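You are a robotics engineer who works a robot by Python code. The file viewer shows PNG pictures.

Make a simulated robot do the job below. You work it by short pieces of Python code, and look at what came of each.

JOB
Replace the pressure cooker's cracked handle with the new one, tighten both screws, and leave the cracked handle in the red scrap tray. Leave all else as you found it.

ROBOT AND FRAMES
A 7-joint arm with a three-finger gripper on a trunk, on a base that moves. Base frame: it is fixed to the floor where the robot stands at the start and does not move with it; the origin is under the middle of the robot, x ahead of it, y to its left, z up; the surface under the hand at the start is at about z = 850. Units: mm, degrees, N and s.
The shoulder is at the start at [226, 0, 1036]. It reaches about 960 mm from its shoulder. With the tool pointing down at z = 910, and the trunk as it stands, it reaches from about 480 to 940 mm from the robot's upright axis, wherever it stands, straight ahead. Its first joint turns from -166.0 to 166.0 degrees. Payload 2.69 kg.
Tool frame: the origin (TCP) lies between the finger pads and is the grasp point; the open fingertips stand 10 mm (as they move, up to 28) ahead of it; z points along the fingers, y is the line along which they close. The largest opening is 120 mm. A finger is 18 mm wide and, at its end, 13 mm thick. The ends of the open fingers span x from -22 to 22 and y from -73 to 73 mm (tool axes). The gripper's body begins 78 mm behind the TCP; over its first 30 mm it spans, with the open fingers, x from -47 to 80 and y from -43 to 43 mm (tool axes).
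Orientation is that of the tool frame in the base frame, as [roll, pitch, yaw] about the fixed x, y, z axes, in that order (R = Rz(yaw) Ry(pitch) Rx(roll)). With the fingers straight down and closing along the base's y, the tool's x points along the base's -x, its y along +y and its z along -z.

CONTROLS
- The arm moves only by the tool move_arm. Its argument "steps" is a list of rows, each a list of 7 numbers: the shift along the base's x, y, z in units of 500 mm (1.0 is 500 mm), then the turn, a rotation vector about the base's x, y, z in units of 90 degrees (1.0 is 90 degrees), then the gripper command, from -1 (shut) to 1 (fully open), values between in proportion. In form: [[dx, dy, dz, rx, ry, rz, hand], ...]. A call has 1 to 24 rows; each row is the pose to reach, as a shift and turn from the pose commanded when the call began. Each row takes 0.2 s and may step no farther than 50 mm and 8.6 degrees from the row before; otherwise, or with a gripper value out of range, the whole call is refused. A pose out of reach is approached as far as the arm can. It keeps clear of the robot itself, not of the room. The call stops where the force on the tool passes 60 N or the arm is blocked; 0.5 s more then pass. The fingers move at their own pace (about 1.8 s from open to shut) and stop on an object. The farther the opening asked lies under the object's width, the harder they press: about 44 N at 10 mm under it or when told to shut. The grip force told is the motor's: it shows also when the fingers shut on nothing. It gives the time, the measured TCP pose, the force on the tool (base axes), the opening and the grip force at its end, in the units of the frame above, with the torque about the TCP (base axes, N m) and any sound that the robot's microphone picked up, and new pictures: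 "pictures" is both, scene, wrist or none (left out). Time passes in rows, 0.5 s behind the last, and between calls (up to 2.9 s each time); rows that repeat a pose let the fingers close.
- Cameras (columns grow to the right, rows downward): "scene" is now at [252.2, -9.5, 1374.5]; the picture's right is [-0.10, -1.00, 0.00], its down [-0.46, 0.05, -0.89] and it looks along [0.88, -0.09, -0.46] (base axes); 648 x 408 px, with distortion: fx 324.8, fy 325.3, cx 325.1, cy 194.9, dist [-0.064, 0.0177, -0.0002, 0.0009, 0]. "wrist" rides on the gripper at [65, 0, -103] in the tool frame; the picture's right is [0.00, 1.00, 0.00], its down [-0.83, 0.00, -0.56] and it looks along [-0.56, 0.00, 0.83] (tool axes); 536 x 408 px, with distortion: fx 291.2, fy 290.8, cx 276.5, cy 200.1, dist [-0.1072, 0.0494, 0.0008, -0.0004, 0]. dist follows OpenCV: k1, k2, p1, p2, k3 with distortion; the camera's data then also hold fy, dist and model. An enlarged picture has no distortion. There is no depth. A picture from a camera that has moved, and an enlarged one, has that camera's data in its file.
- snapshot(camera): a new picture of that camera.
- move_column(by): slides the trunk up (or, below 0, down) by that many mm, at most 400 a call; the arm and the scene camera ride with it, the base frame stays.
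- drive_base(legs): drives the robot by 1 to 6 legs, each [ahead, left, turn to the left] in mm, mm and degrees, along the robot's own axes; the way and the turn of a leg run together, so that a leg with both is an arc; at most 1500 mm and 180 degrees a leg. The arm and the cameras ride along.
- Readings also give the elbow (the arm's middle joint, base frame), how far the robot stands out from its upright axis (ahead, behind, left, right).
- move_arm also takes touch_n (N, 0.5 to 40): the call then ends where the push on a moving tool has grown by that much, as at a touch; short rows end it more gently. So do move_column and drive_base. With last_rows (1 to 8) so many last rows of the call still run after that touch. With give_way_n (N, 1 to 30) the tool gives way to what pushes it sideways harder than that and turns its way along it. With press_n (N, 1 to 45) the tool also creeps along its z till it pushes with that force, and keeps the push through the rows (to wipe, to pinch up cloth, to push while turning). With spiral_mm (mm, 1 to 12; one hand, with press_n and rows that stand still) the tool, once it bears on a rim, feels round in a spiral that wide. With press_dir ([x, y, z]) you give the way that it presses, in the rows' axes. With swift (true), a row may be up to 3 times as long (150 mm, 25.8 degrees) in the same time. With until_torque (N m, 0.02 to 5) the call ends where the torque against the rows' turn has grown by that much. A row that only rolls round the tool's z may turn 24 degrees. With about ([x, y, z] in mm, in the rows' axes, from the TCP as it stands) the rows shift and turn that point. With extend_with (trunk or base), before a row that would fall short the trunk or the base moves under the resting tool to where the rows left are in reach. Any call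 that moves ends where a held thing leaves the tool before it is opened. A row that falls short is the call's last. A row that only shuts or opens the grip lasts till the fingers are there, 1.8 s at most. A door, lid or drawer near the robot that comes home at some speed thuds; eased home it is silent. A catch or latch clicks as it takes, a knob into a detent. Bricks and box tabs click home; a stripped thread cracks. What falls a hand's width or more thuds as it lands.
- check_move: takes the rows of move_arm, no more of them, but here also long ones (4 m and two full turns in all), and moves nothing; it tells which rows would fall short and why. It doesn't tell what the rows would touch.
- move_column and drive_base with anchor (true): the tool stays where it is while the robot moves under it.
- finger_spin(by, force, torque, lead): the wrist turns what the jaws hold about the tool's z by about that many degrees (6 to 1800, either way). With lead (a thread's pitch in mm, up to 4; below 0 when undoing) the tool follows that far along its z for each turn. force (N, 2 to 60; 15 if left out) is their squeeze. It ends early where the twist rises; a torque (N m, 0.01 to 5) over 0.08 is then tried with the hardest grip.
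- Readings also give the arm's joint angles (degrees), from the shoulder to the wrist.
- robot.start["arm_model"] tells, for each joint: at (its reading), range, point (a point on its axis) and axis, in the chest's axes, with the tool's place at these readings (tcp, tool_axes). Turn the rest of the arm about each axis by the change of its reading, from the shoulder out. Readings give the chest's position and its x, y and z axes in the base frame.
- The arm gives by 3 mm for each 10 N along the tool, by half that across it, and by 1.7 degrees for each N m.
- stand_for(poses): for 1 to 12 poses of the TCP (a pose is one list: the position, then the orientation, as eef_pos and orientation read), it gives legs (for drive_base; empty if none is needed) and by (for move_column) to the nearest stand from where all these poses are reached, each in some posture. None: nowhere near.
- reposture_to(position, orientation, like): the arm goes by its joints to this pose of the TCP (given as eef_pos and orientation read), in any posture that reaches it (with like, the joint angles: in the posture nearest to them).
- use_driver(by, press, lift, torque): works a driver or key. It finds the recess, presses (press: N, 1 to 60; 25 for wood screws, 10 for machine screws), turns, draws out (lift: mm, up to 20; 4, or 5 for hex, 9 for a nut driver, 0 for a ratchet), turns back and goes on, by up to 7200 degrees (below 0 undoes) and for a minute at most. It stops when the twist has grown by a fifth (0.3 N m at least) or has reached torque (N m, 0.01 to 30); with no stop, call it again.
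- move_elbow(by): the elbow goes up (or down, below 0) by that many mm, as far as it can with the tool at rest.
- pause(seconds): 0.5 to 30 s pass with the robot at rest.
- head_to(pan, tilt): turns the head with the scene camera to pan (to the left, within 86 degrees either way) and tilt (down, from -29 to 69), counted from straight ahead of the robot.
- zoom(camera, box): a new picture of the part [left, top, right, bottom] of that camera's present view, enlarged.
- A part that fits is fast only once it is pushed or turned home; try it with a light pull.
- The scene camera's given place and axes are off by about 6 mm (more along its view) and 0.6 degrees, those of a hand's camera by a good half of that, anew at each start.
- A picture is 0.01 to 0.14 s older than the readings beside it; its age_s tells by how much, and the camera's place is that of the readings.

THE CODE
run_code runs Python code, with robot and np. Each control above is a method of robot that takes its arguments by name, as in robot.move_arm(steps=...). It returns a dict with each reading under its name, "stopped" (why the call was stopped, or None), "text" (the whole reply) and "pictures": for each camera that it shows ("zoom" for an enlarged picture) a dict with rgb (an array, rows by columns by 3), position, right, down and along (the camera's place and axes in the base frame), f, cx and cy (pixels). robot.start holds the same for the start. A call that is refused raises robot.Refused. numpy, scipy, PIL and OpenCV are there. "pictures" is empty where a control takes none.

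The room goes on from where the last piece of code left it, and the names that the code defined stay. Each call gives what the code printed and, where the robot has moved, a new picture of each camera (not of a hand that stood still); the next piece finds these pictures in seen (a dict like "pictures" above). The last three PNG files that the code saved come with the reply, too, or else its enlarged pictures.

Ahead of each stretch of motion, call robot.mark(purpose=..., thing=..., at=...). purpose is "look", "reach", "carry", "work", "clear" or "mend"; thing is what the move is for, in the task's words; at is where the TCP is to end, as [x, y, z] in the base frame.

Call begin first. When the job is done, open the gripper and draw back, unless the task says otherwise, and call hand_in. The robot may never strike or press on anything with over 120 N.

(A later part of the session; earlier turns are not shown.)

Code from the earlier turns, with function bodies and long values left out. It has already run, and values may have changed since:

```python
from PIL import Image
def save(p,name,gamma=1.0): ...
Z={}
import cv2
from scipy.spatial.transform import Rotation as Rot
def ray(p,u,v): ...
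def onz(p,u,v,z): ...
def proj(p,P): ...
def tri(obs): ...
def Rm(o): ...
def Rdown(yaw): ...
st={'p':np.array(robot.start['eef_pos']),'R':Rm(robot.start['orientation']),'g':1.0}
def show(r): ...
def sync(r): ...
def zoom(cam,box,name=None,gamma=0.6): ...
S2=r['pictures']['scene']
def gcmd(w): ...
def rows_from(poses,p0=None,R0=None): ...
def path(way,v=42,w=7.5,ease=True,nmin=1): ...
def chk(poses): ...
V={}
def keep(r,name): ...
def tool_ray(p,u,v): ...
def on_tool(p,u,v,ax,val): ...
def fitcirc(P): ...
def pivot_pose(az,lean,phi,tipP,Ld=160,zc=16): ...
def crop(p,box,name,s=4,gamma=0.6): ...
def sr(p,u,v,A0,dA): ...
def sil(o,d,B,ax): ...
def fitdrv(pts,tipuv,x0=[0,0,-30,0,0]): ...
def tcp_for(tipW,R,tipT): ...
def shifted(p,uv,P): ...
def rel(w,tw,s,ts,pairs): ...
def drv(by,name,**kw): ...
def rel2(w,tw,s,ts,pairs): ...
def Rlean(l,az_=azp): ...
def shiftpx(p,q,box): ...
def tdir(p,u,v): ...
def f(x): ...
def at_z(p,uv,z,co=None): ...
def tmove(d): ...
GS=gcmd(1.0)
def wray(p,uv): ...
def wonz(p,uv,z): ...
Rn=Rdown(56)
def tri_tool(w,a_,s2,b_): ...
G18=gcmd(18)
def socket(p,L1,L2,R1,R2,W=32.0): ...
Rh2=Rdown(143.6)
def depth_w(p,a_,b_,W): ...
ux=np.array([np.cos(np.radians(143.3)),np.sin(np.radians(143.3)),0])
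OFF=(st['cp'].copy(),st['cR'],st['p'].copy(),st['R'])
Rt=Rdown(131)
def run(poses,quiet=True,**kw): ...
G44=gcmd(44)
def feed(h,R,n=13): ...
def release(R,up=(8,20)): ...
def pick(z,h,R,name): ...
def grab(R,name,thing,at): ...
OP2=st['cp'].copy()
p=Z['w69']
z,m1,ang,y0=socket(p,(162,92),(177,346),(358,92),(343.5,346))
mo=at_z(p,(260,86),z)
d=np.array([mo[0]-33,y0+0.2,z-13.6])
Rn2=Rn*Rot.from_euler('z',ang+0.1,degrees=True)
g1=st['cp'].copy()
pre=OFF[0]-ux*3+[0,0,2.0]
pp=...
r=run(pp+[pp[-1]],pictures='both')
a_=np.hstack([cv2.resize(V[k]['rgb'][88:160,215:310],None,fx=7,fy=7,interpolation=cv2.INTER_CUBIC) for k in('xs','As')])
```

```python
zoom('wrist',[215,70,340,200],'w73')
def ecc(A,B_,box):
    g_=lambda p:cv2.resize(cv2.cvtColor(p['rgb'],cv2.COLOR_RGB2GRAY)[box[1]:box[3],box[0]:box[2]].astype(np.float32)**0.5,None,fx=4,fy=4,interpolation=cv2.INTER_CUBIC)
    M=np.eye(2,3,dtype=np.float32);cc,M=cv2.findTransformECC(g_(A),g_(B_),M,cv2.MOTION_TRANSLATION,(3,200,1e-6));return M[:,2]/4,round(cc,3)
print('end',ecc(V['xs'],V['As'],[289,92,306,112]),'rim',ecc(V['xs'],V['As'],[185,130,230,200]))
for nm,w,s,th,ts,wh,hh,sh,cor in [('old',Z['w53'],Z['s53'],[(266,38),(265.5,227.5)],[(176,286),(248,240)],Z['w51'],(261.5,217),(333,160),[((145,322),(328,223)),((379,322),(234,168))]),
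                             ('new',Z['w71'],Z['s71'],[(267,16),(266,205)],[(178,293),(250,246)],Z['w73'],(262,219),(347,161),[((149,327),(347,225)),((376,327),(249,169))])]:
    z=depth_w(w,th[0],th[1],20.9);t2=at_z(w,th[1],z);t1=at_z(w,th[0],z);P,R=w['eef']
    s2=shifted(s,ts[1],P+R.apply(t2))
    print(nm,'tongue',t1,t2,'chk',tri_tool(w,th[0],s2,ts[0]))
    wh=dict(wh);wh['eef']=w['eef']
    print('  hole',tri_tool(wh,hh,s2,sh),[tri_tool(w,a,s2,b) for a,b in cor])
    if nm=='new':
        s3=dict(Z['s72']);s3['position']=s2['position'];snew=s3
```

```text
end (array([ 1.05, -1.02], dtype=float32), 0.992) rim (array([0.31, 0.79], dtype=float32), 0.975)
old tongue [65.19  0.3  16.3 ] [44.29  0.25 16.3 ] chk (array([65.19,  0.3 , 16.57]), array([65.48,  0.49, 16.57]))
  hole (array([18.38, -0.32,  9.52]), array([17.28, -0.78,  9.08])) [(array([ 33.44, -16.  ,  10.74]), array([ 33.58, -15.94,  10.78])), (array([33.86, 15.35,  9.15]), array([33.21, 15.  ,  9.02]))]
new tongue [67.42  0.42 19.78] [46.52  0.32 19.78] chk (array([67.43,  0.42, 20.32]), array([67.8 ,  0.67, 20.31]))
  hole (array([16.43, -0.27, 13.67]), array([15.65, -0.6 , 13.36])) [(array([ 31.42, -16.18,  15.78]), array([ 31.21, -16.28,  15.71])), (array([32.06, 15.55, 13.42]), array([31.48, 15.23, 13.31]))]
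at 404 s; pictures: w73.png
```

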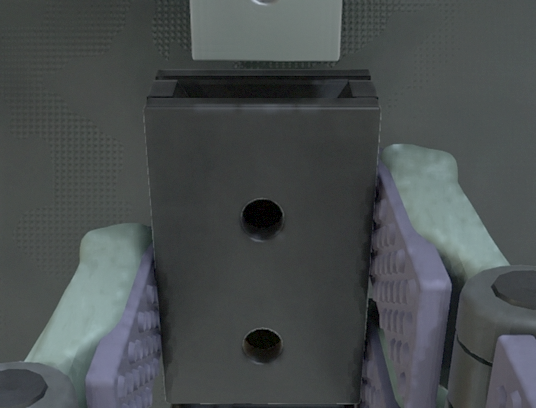

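```python
for k in ('ts','vs'):
    print(k,'end',ecc(S2,V[k],[278,95,298,116]),'rim',ecc(S2,V[k],[170,165,245,215]),'tray',ecc(S2,V[k],[455,130,565,220]))
print(proj(S2,[990,-5,957])-proj(S2,[990,-5,958]),proj(S2,[1010,-20,957])-proj(S2,[1010,-20,957]+ux*1))
```

```text
ts end (array([-0.04,  1.1 ], dtype=float32), 0.991) rim (array([0.11, 0.23], dtype=float32), 0.983) tray (array([-0.11,  0.2 ], dtype=float32), 0.978)
vs end (array([-0.09,  1.08], dtype=float32), 0.988) rim (array([0.09, 0.34], dtype=float32), 0.972) tray (array([-0.12,  0.22], dtype=float32), 0.974)
[0.04 0.39] [ 0.28 -0.18]
at 404 s; pictures: none, as the robot has not moved
```

```python
p0=tmove([0,0.5,-0.5])
robot.mark(purpose='work',thing='slide the new handle on',at=list(map(float,p0+ux*54)))
r=run([(p0+ux*s,Rh2,-1) for s in (0.5,2,4,6,8,10,13,16,20,24,28,32,36,40,44,47)],touch_n=3,pictures='both')
zoom('wrist',[215,40,340,170],'w74')
```

```text
407.7 [871.4, 81.9, 972.8] [-179.9, -0.1, 143.5] F [0.2, -0.7, -3.1] T [0.01, 0.07, 0.0] w 32.2 43.6 cmd [871.92  82.6  972.7 ] j [-101.0, 14.3] stopped in row 14: the force on the tool changed by as much as was ask []
at 408 s; pictures: scene, wrist, w74.png
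```

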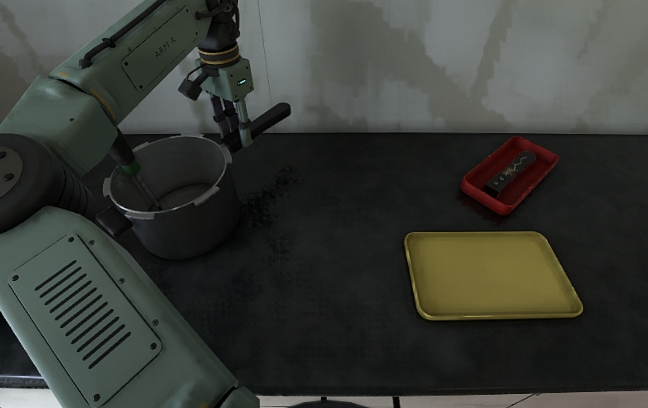

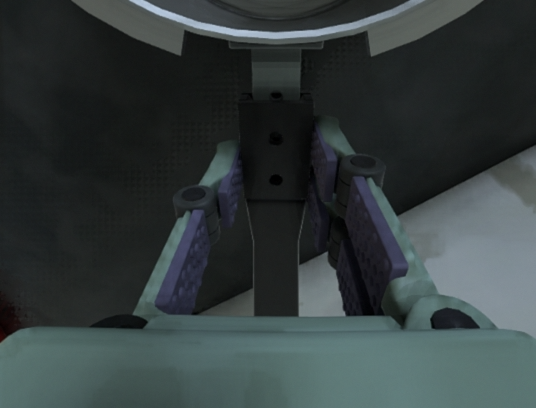

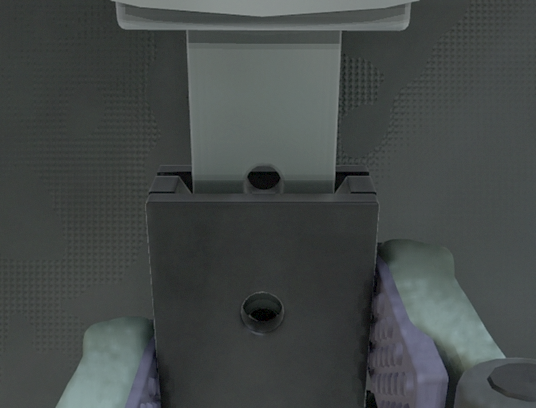

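```python
p1=st['cp']+[0,0,-0.7]
r=run([(p1,Rh2,-1),(p1,Rh2,-1)]+[(p1+ux*s,Rh2,-1) for s in (3,7,11,14,16.5,18,19,20,21,22,23)],touch_n=3.8,pictures='both')
zoom('wrist',[215,70,340,200],'w75')
zoom('wrist',[250,120,305,195],'w75h')
```

```text
410.6 [856.1, 94.1, 972.0] [-179.9, -0.1, 143.5] F [-0.6, -0.4, -2.8] T [0.02, 0.04, 0.03] w 32.2 43.6 cmd [856.24  94.29 972.  ] j [-101.4, 14.2] stopped in row 12: the force on the tool changed by as much as was ask []
at 411 s; pictures: scene, wrist, w75.png, w75h.png
```

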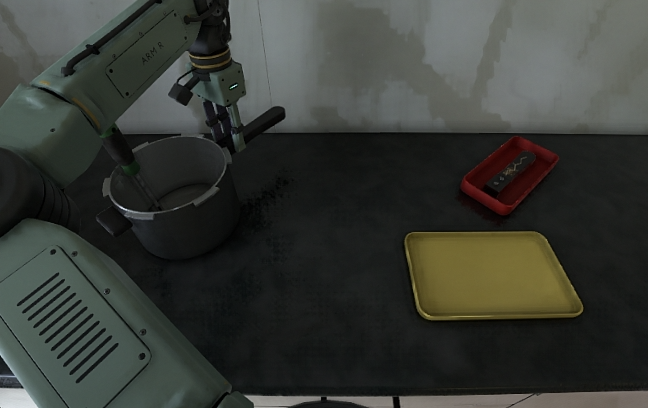

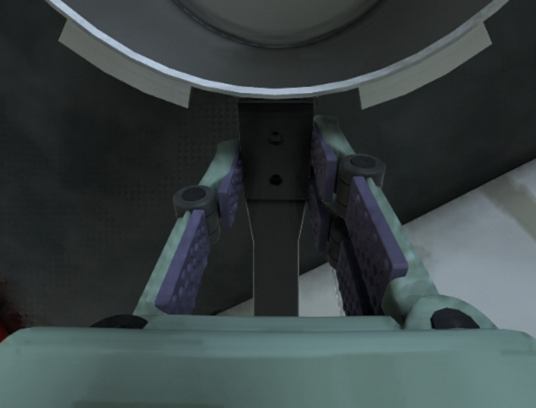

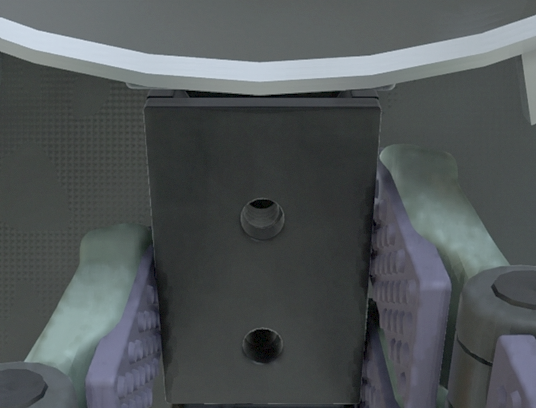

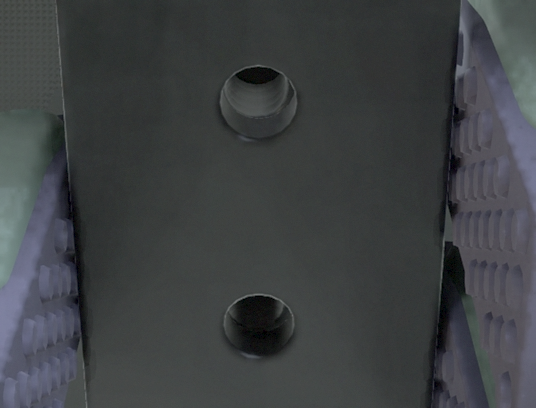

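```python
p=Z['w52'];zt=depth_w(p,(188.5,215),(338,215),20.0);print('tongue z',zt,'w by spacing',np.linalg.norm(at_z(Z['w71'],(192,205),19.78)-at_z(Z['w71'],(340.5,205),19.78)))
for zt in (zt,16.5,18):
    th=at_z(p,(263,218),zt);print(zt,'hole',th,'root',at_z(p,(263,64),zt),'D',at_z(p,(263,64),zt)[0]-th[0],'mouth-hole', at_z(p,(262,260),zt-6)[0]-at_z(p,(262,374),zt-6)[0])
q=zoom('wrist',[232,85,322,115],'w76',gamma=0.45)
zoom('wrist',[263,126,289,152],'w77',gamma=0.45)
```

```text
tongue z 14.72976699628891 w by spacing 20.069090736793594
14.72976699628891 hole [37.96 -0.1  14.73] root [55.92 -0.08 14.73] D 17.962977007164156 mouth-hole 15.70394970029492
16.5 hole [37.58 -0.1  16.5 ] root [55.8  -0.08 16.5 ] D 18.224821976310132 mouth-hole 15.944762802844167
18 hole [37.25 -0.1  18.  ] root [55.69 -0.08 18.  ] D 18.44669528501897 mouth-hole 16.14881484179419
at 411 s; pictures: w76.png, w77.png
```

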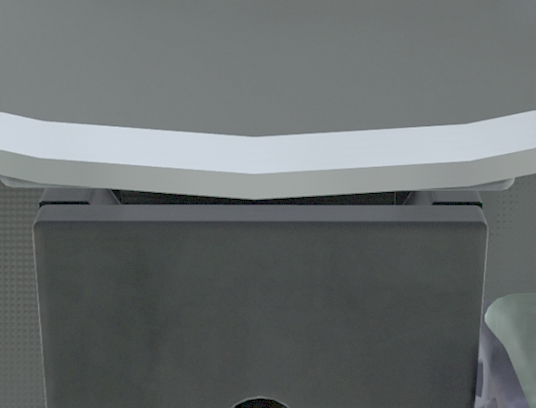

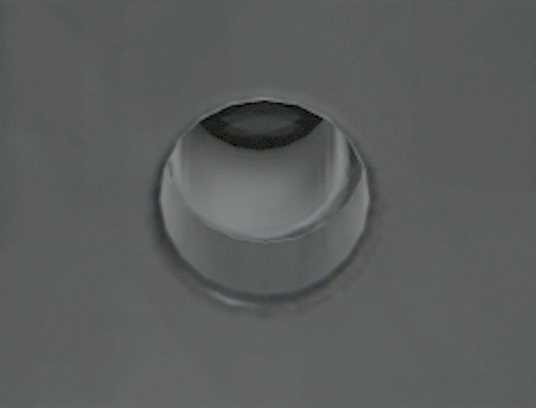

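```python
p1=st['cp']-ux*0.65+[0,0,-0.7]
r=run([(p1,Rh2,-1),(p1,Rh2,-1)])
zoom('wrist',[263,126,289,152],'w78',gamma=0.45)
zoom('wrist',[215,70,340,200],'w79')
```

```text
411.0 [857.9, 92.9, 972.5] [-180.0, -0.1, 143.4] F [-1.8, -0.3, -2.6] T [0.05, 0.01, -0.03] w 32.2 43.6 cmd [856.76  93.9  971.3 ] j [-101.4, 14.4]  []
at 411 s; pictures: scene, wrist, w78.png, w79.png
```

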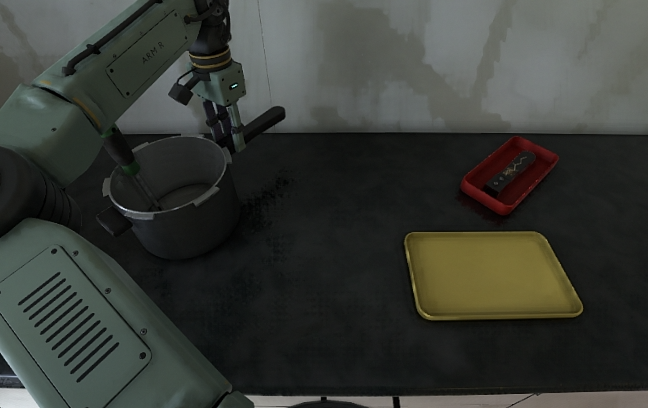

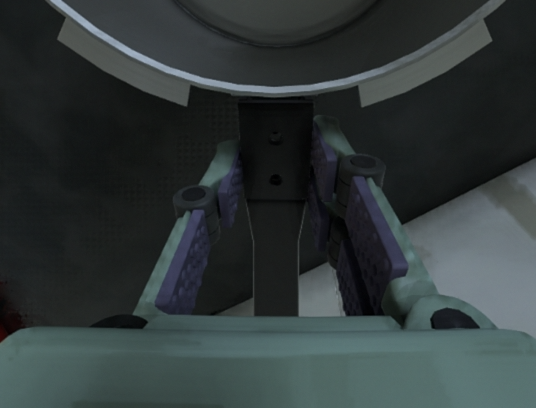

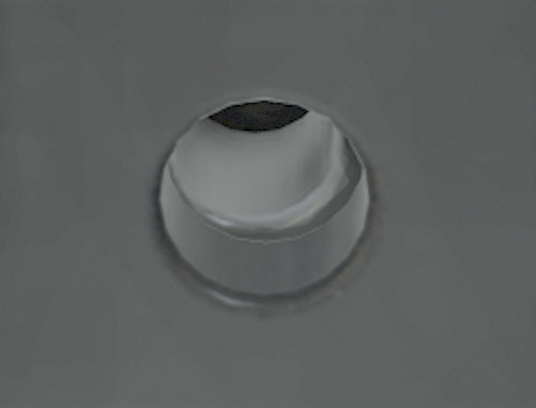

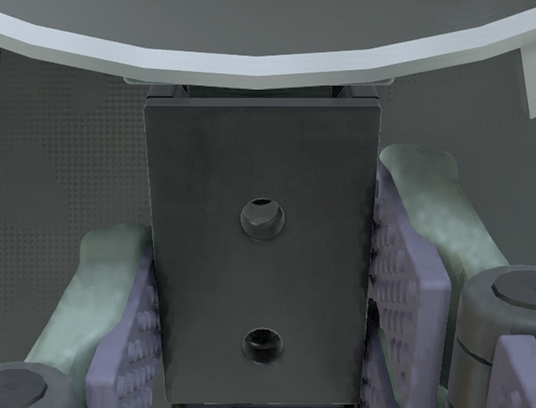

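```python
p1=tmove([0,-0.4,0.5])
r=run([(p1,Rh2,-1),(p1,Rh2,-1)])
zoom('wrist',[263,126,289,152],'w80',gamma=0.45)
MOUNT=st['cp'].copy()
robot.mark(purpose='clear',thing='new handle',at=list(map(float,p1+[0,0,40])))
r=run([(p1,Rh2,G44),(p1+[0,0,6],Rh2,G44),(p1+[0,0,20],Rh2,G44),(p1+[0,0,36],Rh2,G44)])
zoom('wrist',[235,75,320,170],'w81',gamma=0.45)
```

```text
412.0 [857.7, 94.0, 972.1] [179.9, 0.0, 143.4] F [0.1, -0.1, 1.5] T [0.06, 0.03, 0.0] w 32.2 43.4 cmd [856.52  93.58 970.8 ] j [-101.4, 14.3]  []
413.6 [856.8, 93.0, 1006.9] [180.0, 0.0, 143.4] F [-0.3, 0.6, 0.6] T [-0.02, -0.03, 0.01] w 43.6 0.0 cmd [ 856.52   93.58 1006.8 ] j [-104.6, 15.2]  []
at 414 s; pictures: scene, wrist, w80.png, w81.png
```

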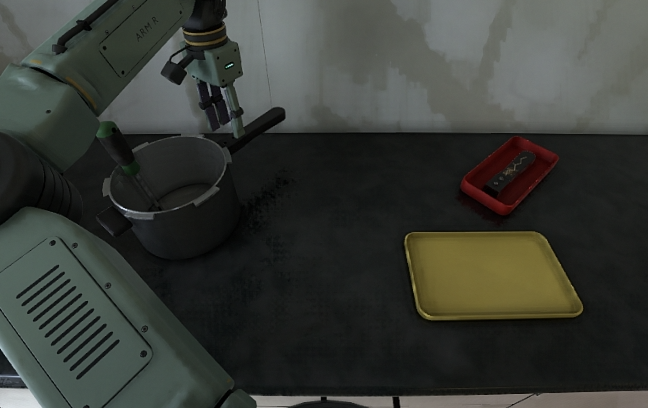

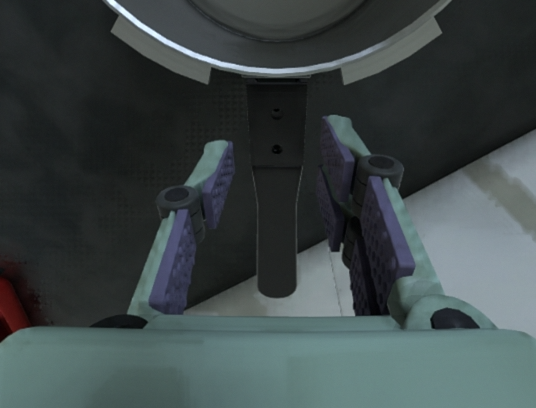

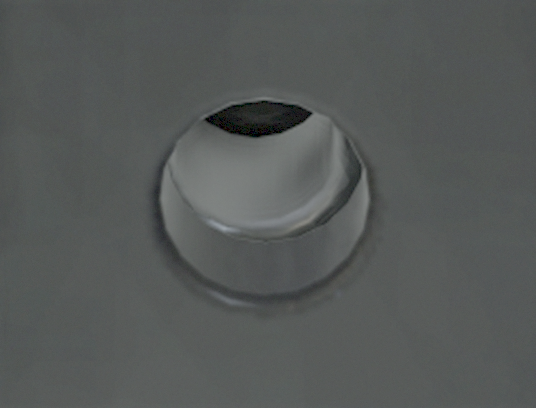

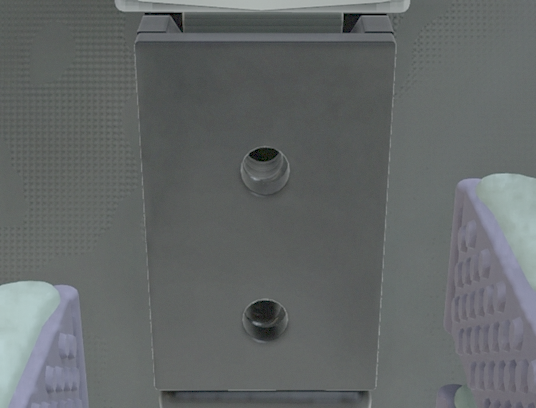

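```python
p=Z['w81'];z=depth_w(p,(140,170),(389.5,170),32);m1=at_z(p,(265,171),z);m2=at_z(p,(265,321),z);print(z,m1,m2)
M1=st['cp']+Rh2.apply(m1);M2=st['cp']+Rh2.apply(m2);print(M1,M2)
pre=OP2+Rt.apply([0.8,0,0])+[0,0,13]
robot.mark(purpose='reach',thing='rear screw in the cracked handle',at=list(map(float,pre-[0,0,14])))
pp=path([([850,-20,1015],Rdown(141),gcmd(32)),(pre+[0,35,35],Rdown(132),G18),(pre,Rt,G18)],v=40)
r=run(pp+[pp[-1]],pictures='both')
zoom('wrist',[240,70,320,160],'w82')
```

```text
48.68576854656997 [16.56  0.31 48.69] [-4.16  0.32 48.69]
[843.38 103.66 958.12] [860.07  91.37 958.12]
416.9 [836.2, -461.1, 915.8] [180.0, -0.4, 131.0] F [0.8, 0.1, -0.8] T [0.01, -0.01, -0.01] w 18.0 0.1 cmd [ 835.22 -459.82  916.79] j [-94.7, -18.0]  []
at 417 s; pictures: scene, wrist, w82.png
```

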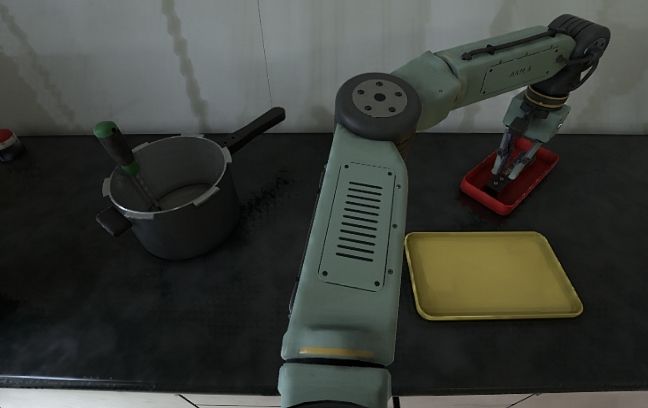

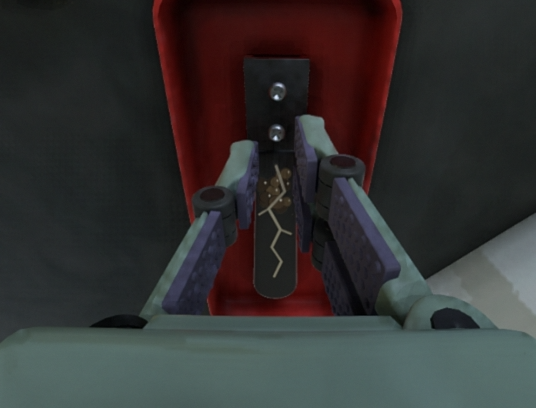

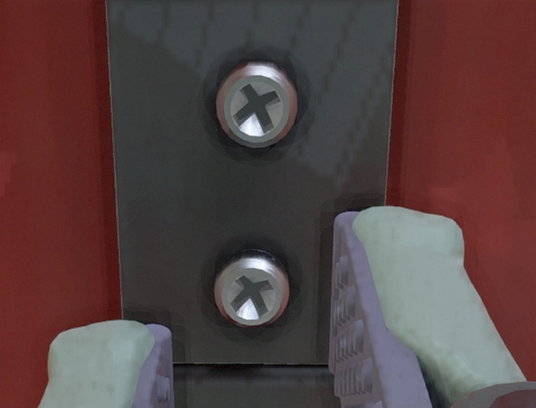

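```python
p=Z['w82'];z=depth_w(p,(110.5,100),(393,100),32);h=at_z(p,(251.5,295),z-3.7);print(z,h,at_z(p,(257,107),z-3.7))
r=pick(z,h,Rt,'w83')
if r['stopped']: r=grab(Rt,'w83','screw to the inner hole of the new handle',M1+[5,-4,35])
```

```text
44.04138977903994 [ 8.06  0.06 40.34] [29.82  0.67 40.34]
d [ 1.66  0.16 11.04]
419.4 [834.7, -458.8, 902.9] [-179.8, -0.2, 131.1] F [0.3, -0.2, -0.1] T [0.01, -0.01, -0.02] w 18.0 0.0 cmd [ 834.19 -458.39  902.9 ] j [-93.7, -18.7] stopped in row 9: the force on the tool changed by as much as was aske []
420.7 [835.4, -459.5, 904.0] [-179.8, -0.2, 131.1] F [1.6, -0.2, 0.0] T [-0.01, -0.01, 0.0] w 0.0 36.0 cmd [ 834.18 -458.39  902.2 ] j [-93.8, -18.7]  []
NOT HELD
at 421 s; pictures: scene, wrist, w83a.png, w83b.png
```

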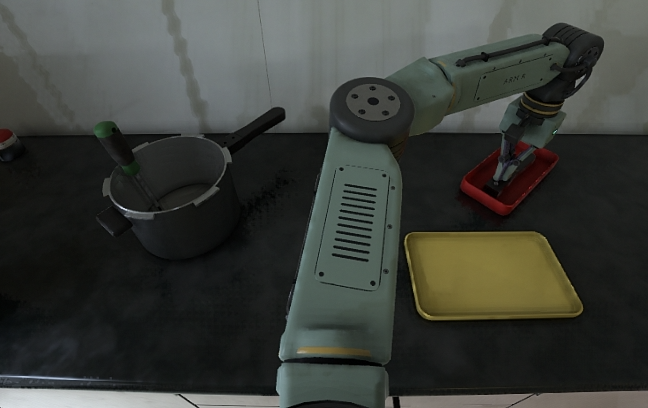

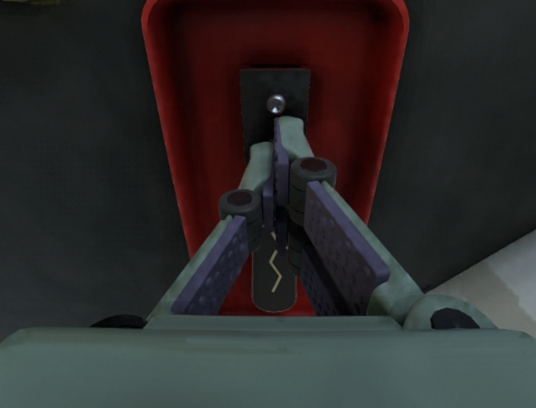

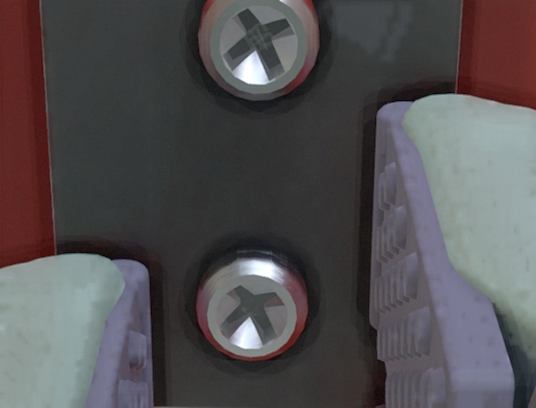

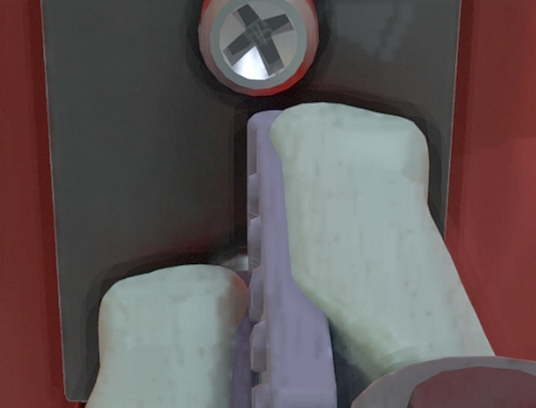

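```python
robot.mark(purpose='mend',thing='rear screw, grip anew lower',at=list(map(float,st['cp'])))
G13=gcmd(13);p0=st['cp']+st['R'].apply([-0.6,-0.3,0]);zz=st['R'].apply([0,0,1])
r=run([(p0+[0,0,3],Rt,GS),(p0+[0,0,3],Rt,G13),(p0+[0,0,3],Rt,G13)])
r=run([(p0+zz*s,Rt,G13) for s in np.arange(-2,5,0.8)],touch_n=4)
zoom('wrist',[245,100,310,165],'w84')
zoom('scene',[482,170,514,200],'s84',gamma=0.45)
```

```text
421.6 [834.9, -460.3, 907.1] [-179.8, -0.2, 131.1] F [0.0, -0.1, -0.2] T [0.02, -0.01, 0.03] w 12.8 0.0 cmd [ 834.35 -459.04  905.2 ] j [-94.0, -18.6]  []
424.0 [835.2, -459.5, 902.7] [-179.8, -0.2, 131.1] F [0.1, 0.2, 1.3] T [0.01, 0.04, 0.01] w 12.8 0.0 cmd [ 834.35 -459.04  902.7 ] j [-93.9, -18.7] stopped in row 9: the force on the tool changed by as much as was aske []
at 424 s; pictures: scene, wrist, w84.png, s84.png
```

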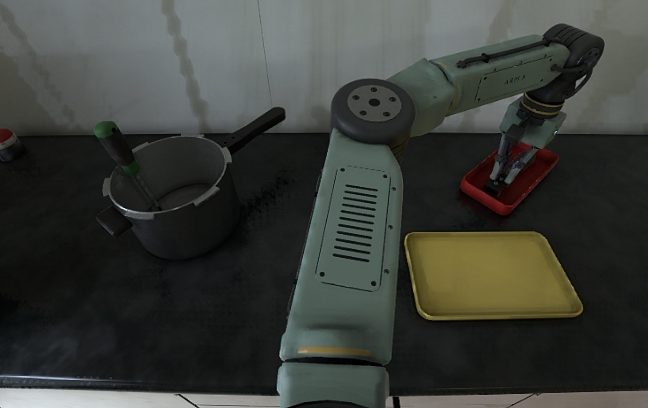

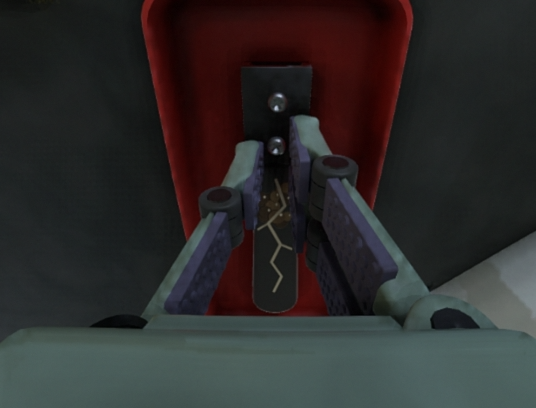

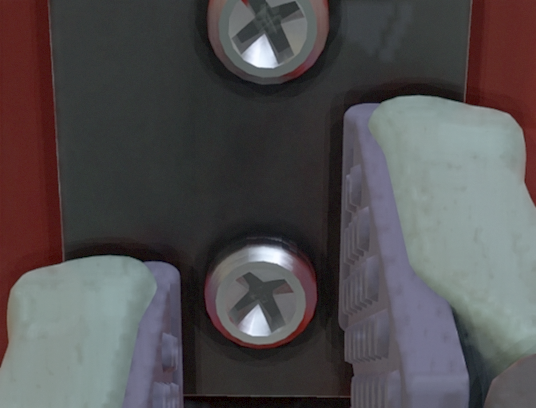

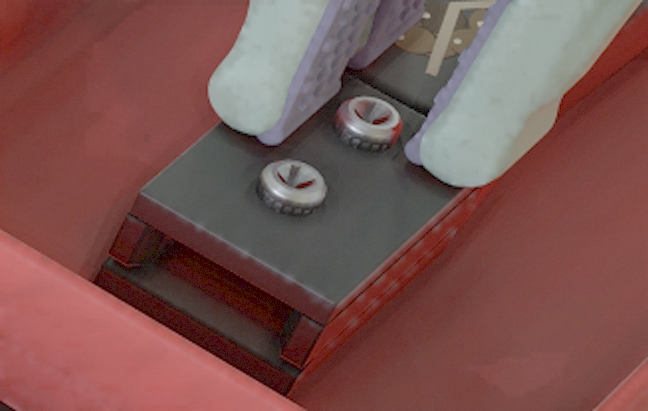

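```python
def grab(R,name,thing,at,dz=1.6):
    zz=st['R'].apply([0,0,1]);p1=st['cp']+zz*dz;g0=st['g']
    r=run([(p1,R,g0),(p1,R,g0),(p1,R,GS),(p1,R,GS)])
    if r['grip_width']<7.5: print('NOT HELD');zoom('wrist',[245,100,310,165],name+'b');return r
    robot.mark(purpose='carry',thing=thing,at=list(map(float,at)))
    r=run([(p1+[0,0,dz],R,GS) for dz in (2,5,9,14,20,26)])
    zoom('wrist',[245,100,310,165],name+'b');return r
r=grab(Rt,'w85','screw to the inner hole of the new handle',M1+[5,-4,35])
zoom('scene',[484,160,520,195],'s85',gamma=0.45)
```

```text
425.5 [835.3, -459.5, 902.3] [-179.8, -0.2, 131.1] F [-1.1, -0.1, -0.1] T [0.0, 0.0, 0.0] w 9.0 44.2 cmd [ 834.35 -459.04  901.1 ] j [-93.9, -18.7]  []
427.1 [835.6, -459.7, 928.1] [-179.8, -0.2, 131.1] F [0.1, 0.5, 0.5] T [0.01, 0.0, 0.01] w 9.0 43.8 cmd [ 834.35 -459.04  927.1 ] j [-96.3, -18.1]  []
at 427 s; pictures: scene, wrist, w85b.png, s85.png
```

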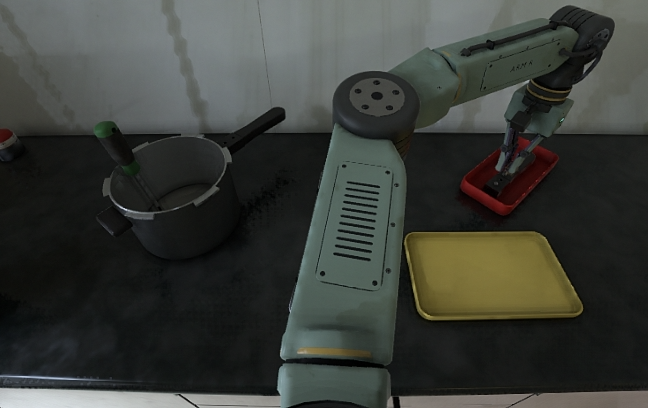

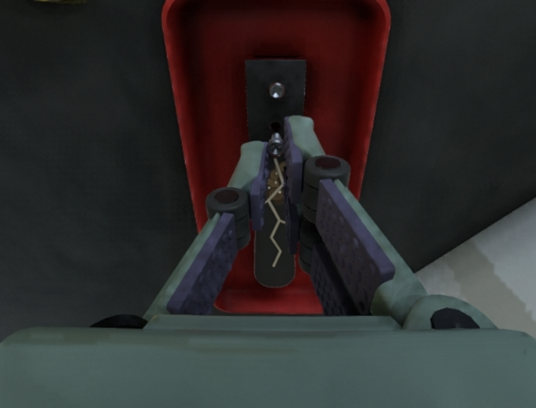

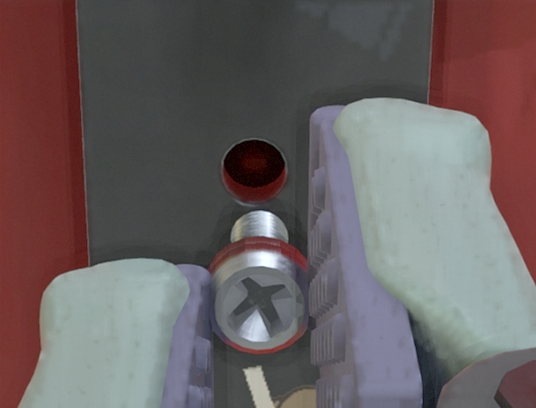

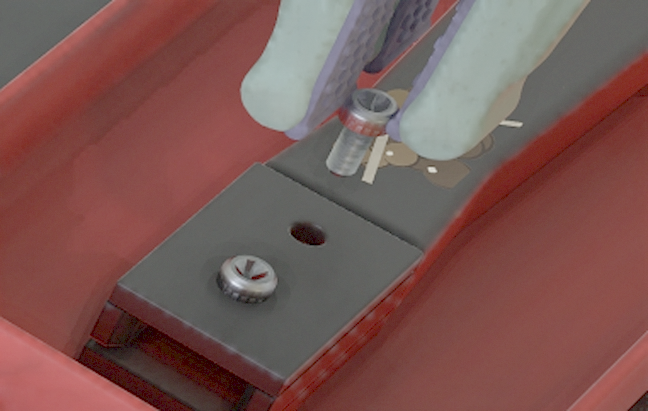

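```python
SC=at_z(Z['w85b'],(260,211),40.3)-[2.25,0,0];print(SC)
pre=M1-Rh2.apply(SC)+[0,0,6]
pp=path([([838,-400,965],Rdown(132),GS),([848,10,1030],Rdown(142),GS),(pre+[0,-6,16],Rh2,GS),(pre,Rh2,GS)],v=36)
r=run(pp+[pp[-1]],pictures='both')
zoom('wrist',[240,85,320,165],'w86')
zoom('scene',[210,120,252,160],'s86')
```

```text
[ 6.49 -0.   40.3 ]
431.0 [849.9, 99.0, 1005.6] [-179.7, 0.0, 143.5] F [0.1, 0.5, 0.0] T [-0.02, 0.0, 0.02] w 9.0 44.1 cmd [ 848.6    99.81 1004.42] j [-105.6, 15.0]  []
at 431 s; pictures: scene, wrist, w86.png, s86.png
```

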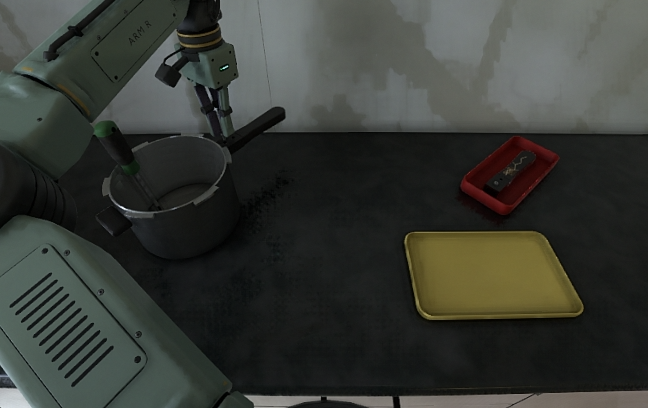

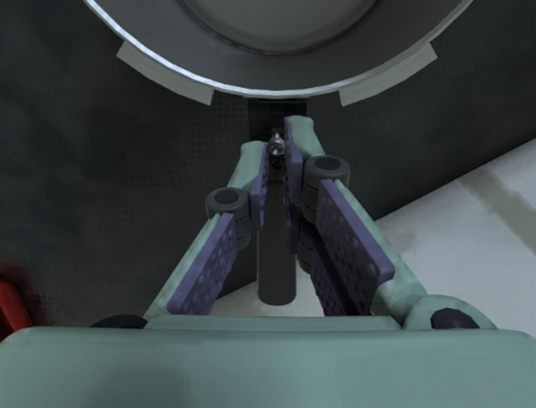

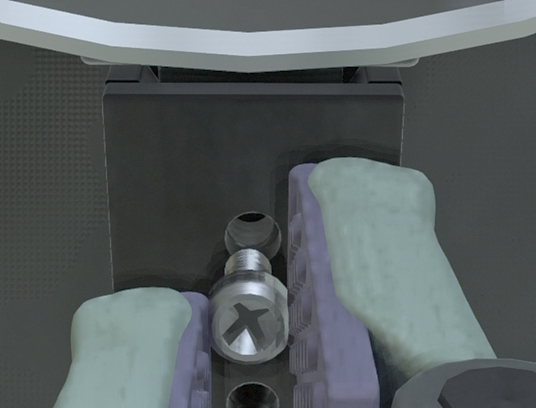

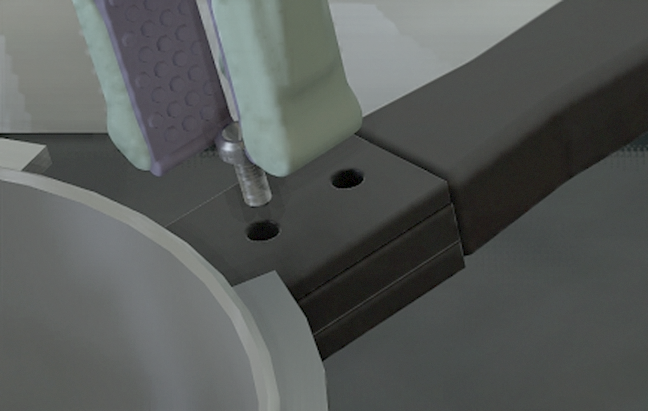

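```python
p=Z['w86'];z=depth_w(p,(104.5,130),(403,130),32.0);h=at_z(p,(253,211),z)-[3.1,0,0];print(z,h,at_z(p,(253,237),z),at_z(p,(248,248),40.3))
h=(h+at_z(p,(253,237),z))/2
r=feed(h,Rh2,9)
zoom('wrist',[240,85,320,165],'w87')
zoom('scene',[210,120,252,160],'s87')
```

```text
49.03814184313928 [ 6.7   0.46 49.04] [ 6.82  0.46 49.04] [ 8.84 -0.09 40.3 ]
d [0.27 0.46 8.74]
433.3 [848.8, 98.9, 990.9] [-179.8, 0.0, 143.5] F [-0.2, -0.5, -1.6] T [0.02, -0.03, -0.01] w 9.0 43.9 cmd [848.62 100.29 990.89] j [-104.7, 14.6] stopped in row 8: the force on the tool changed by as much as was aske []
at 433 s; pictures: scene, wrist, w87.png, s87.png
```

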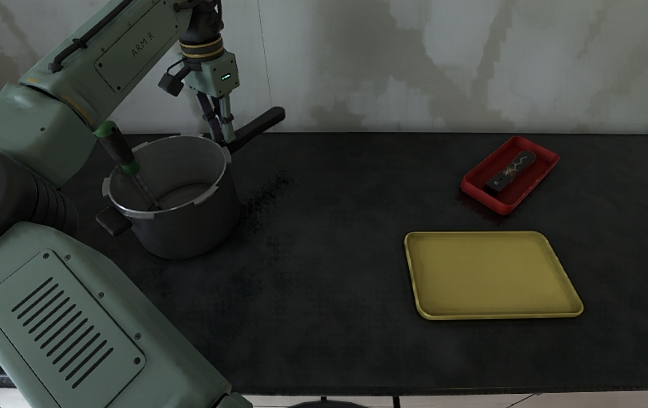

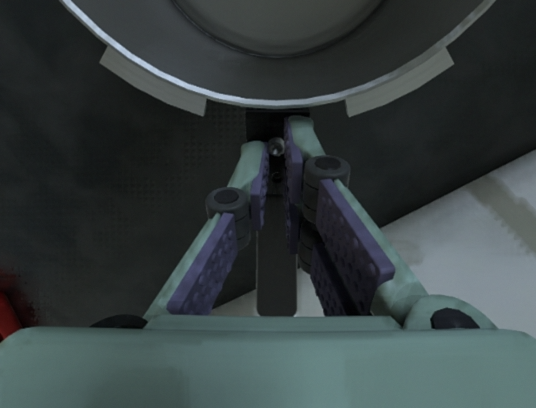

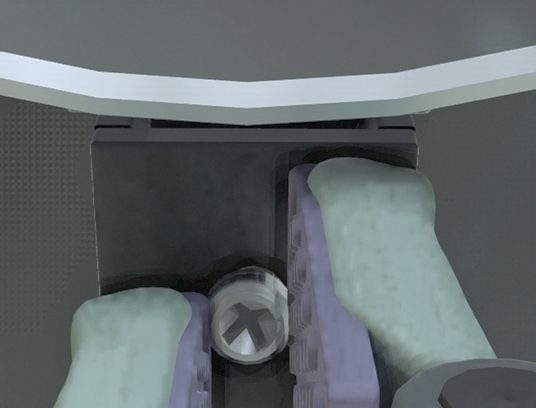

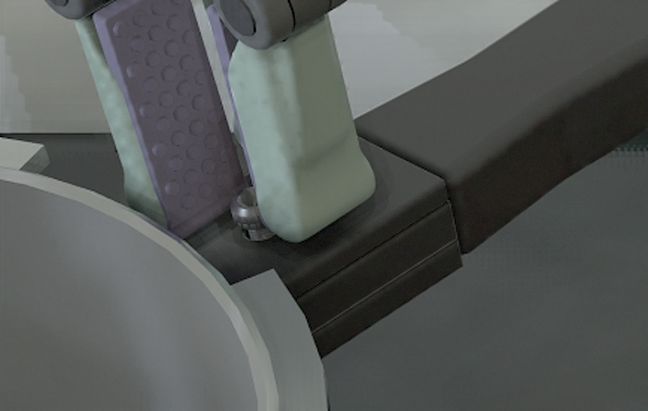

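```python
MP1=st['cp'].copy()
robot.mark(purpose='clear',thing='screw',at=list(map(float,st['cp']+[0,0,24])))
r=release(Rh2,(8,24))
zoom('wrist',[240,85,320,165],'w88')
zoom('scene',[210,120,252,160],'s88')
```

```text
434.8 [849.7, 99.6, 1017.0] [-179.8, 0.1, 143.7] F [0.0, 0.2, 0.6] T [0.01, 0.01, 0.0] w 17.6 0.2 cmd [ 848.62  100.29 1014.89] j [-105.9, 15.6]  []
at 435 s; pictures: scene, wrist, w88.png, s88.png
```

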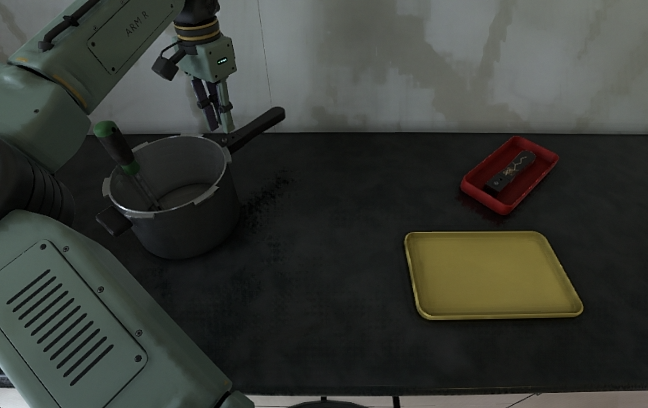

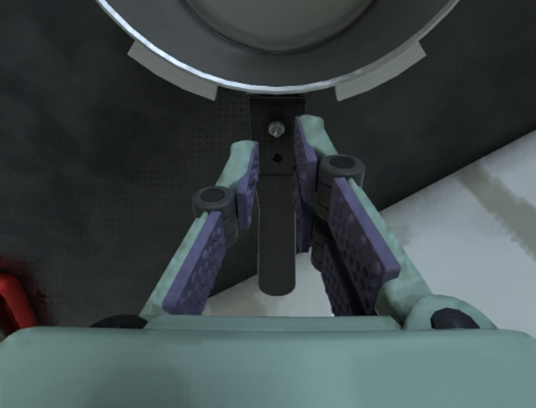

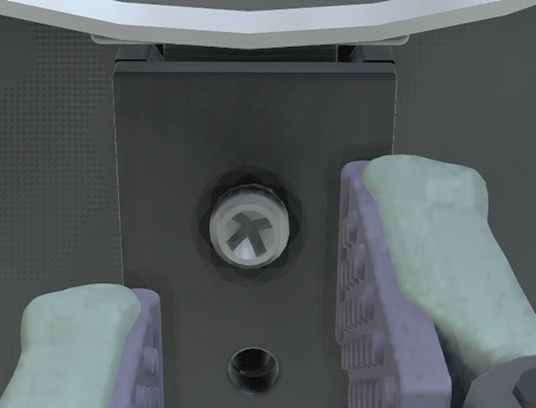

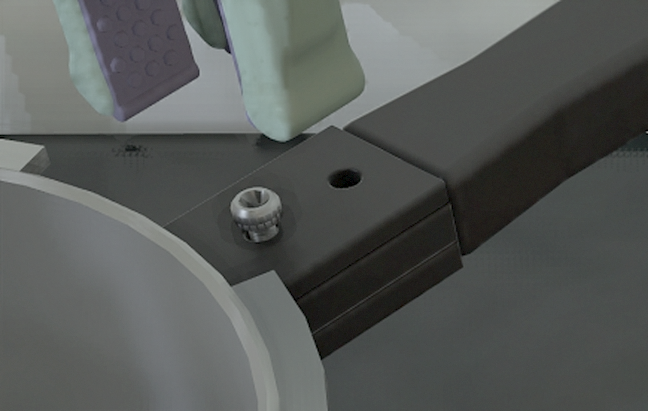

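```python
f_=at_z(Z['w84'],(268,27),27.7);print(f_)
gp=np.array([834.35,-459.04,902.7])+Rt.apply([f_[0]-6.2,f_[1]+0.1,0]);pre=gp+[0,0,12]
robot.mark(purpose='reach',thing='last screw in the cracked handle',at=list(map(float,gp)))
pp=path([([846,0,1020],Rdown(141),G13),(pre+[0,35,35],Rdown(132),G13),(pre,Rt,G13)],v=40)
pp=[(q[0],q[1],G13) for q in pp]
r=run(pp+[pp[-1]],pictures='both')
zoom('wrist',[240,80,320,160],'w89')
```

```text
[27.68  0.6  27.7 ]
439.1 [821.2, -442.4, 916.8] [-179.9, -0.1, 131.0] F [0.6, -0.4, 0.3] T [0.03, 0.0, 0.01] w 12.6 0.2 cmd [ 820.79 -442.37  914.7 ] j [-93.9, -21.1]  []
at 439 s; pictures: scene, wrist, w89.png
```

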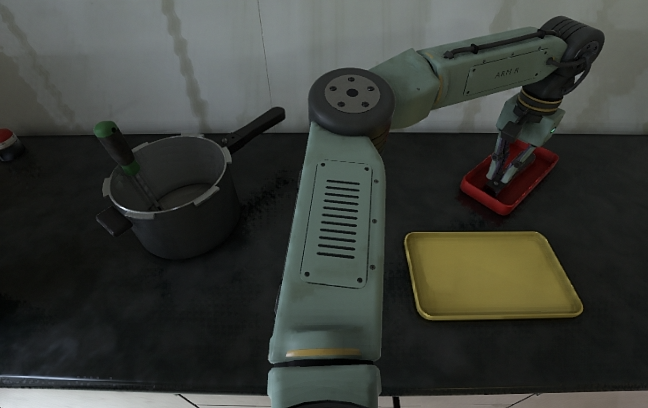

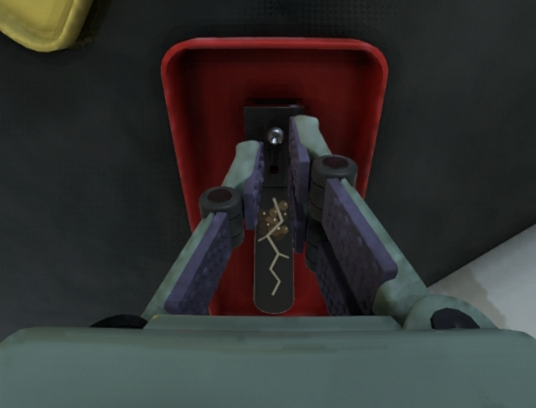

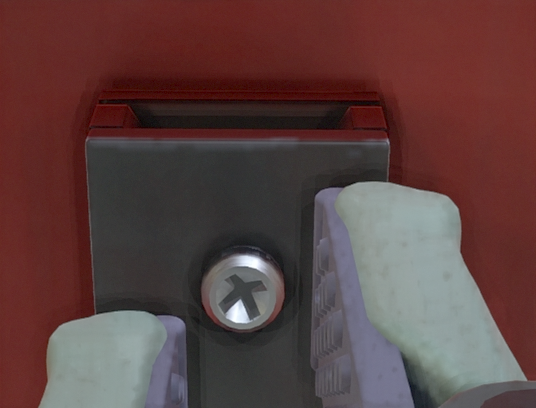

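```python
def pick(z,h,R,name,G=G13):
    d=np.array([h[0]-6.3,h[1]+0.1,z-33]);print('d',d)
    p1=tmove(d);zz=st['R'].apply([0,0,1])
    pp=[(tmove(d*[1,1,0.2]),R,G),(tmove(d*[1,1,0.6]),R,G),(p1,R,G)]+[(p1+zz*s,R,G) for s in np.arange(1,8,1)]
    r=run(pp,touch_n=4)
    zoom('wrist',[245,100,310,165],name+'a')
    return r
p=Z['w89'];z=depth_w(p,(86.5,160),(388.5,160),32);h=at_z(p,(242,296),z-3.7);print(z,h)
r=pick(z,h,Rt,'w90')
q=Z['w90a']
```

```text
46.50394513290659 [ 5.35 -0.76 42.8 ]
d [-0.95 -0.66 13.5 ]
441.4 [822.4, -443.8, 902.1] [-179.9, -0.1, 131.0] F [0.0, 0.0, 0.9] T [0.0, 0.02, -0.05] w 12.6 0.0 cmd [ 820.89 -443.52  902.1 ] j [-93.1, -21.3] stopped in row 9: the force on the tool changed by as much as was aske []
at 441 s; pictures: scene, wrist, w90a.png
```

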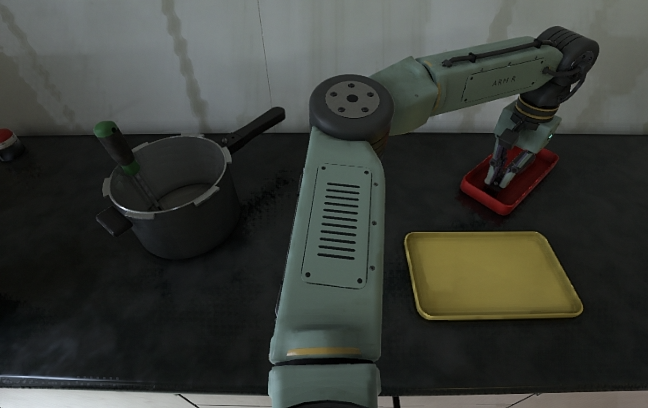

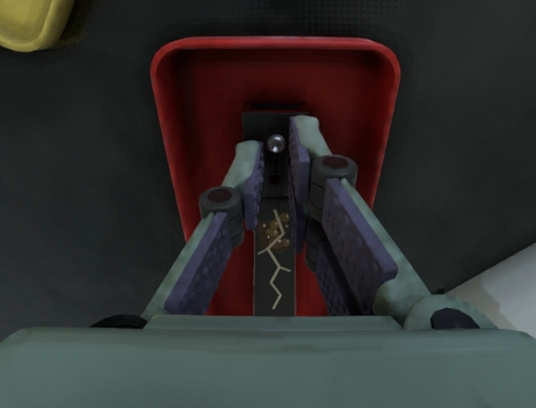

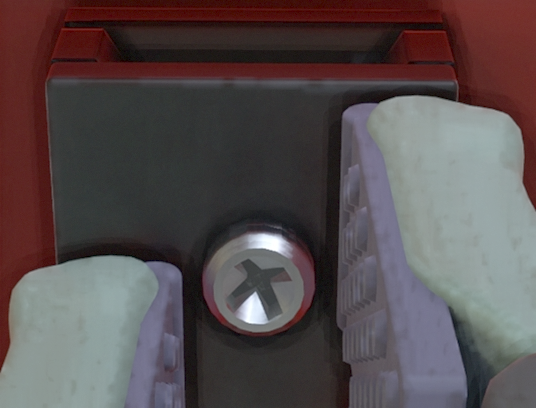

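```python
print(at_z(Z['w90a'],(258,291),27.5))
r=grab(Rt,'w90','screw to the outer hole of the new handle',M2+[5,-4,35])
```

```text
[ 6.9  -0.16 27.5 ]
443.2 [821.9, -443.4, 901.4] [-179.9, -0.1, 131.0] F [0.6, 0.3, 2.3] T [0.0, 0.01, 0.0] w 8.7 43.9 cmd [ 820.88 -443.52  900.5 ] j [-93.1, -21.4]  []
444.9 [822.7, -445.0, 926.6] [-179.9, -0.2, 131.0] F [-0.5, 0.1, 0.0] T [0.02, 0.0, 0.0] w 8.7 43.4 cmd [ 820.88 -443.52  926.5 ] j [-95.5, -20.9]  []
at 445 s; pictures: scene, wrist, w90b.png
```

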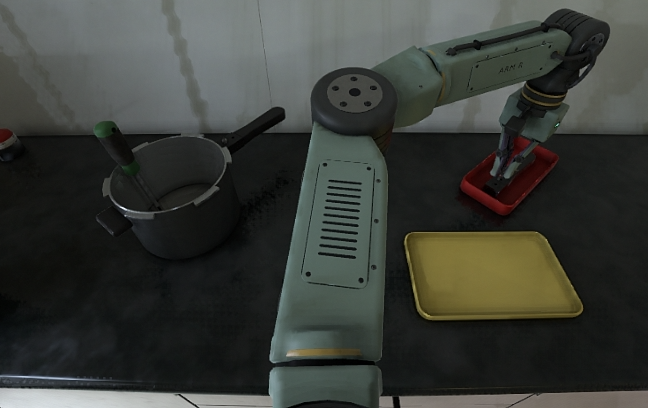

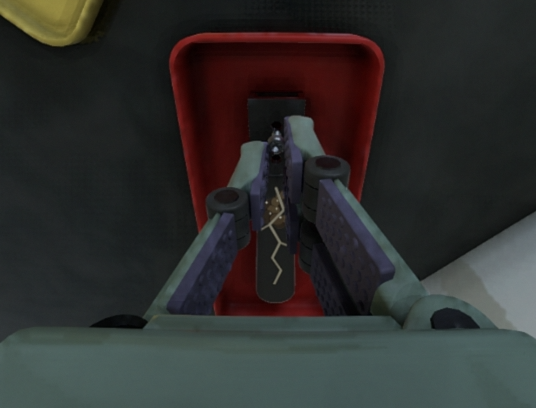

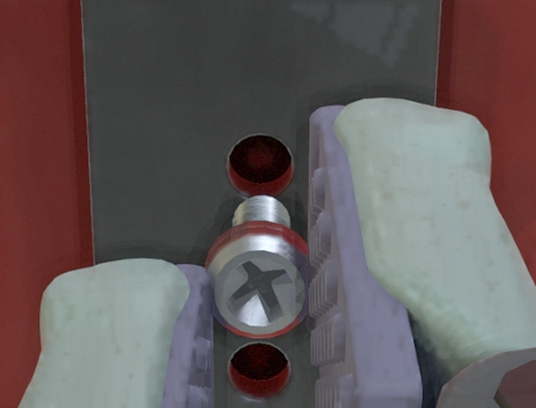

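```python
SC0=SC.copy();SC=at_z(Z['w90b'],(262,195),40.6)-[2.25,0,0];print(SC)
pre=MP1+Rh2.apply([-20.9-(SC[0]-SC0[0]),0.1,0])+[0,0,12]
pp=path([([830,-390,965],Rdown(132),GS),([860,0,1028],Rdown(142),GS),(pre+[0,-6,16],Rh2,GS),(pre,Rh2,GS)],v=36)
r=run(pp+[pp[-1]],pictures='both')
zoom('wrist',[240,75,320,160],'w91')
zoom('scene',[210,120,252,160],'s91')
```

```text
[ 7.8   0.17 40.6 ]
448.8 [866.0, 87.6, 1004.3] [-179.9, -0.1, 143.2] F [0.3, 0.3, 0.2] T [0.01, 0.01, 0.01] w 8.7 44.2 cmd [ 866.55   87.19 1002.89] j [-104.8, 15.4]  []
at 449 s; pictures: scene, wrist, w91.png, s91.png
```

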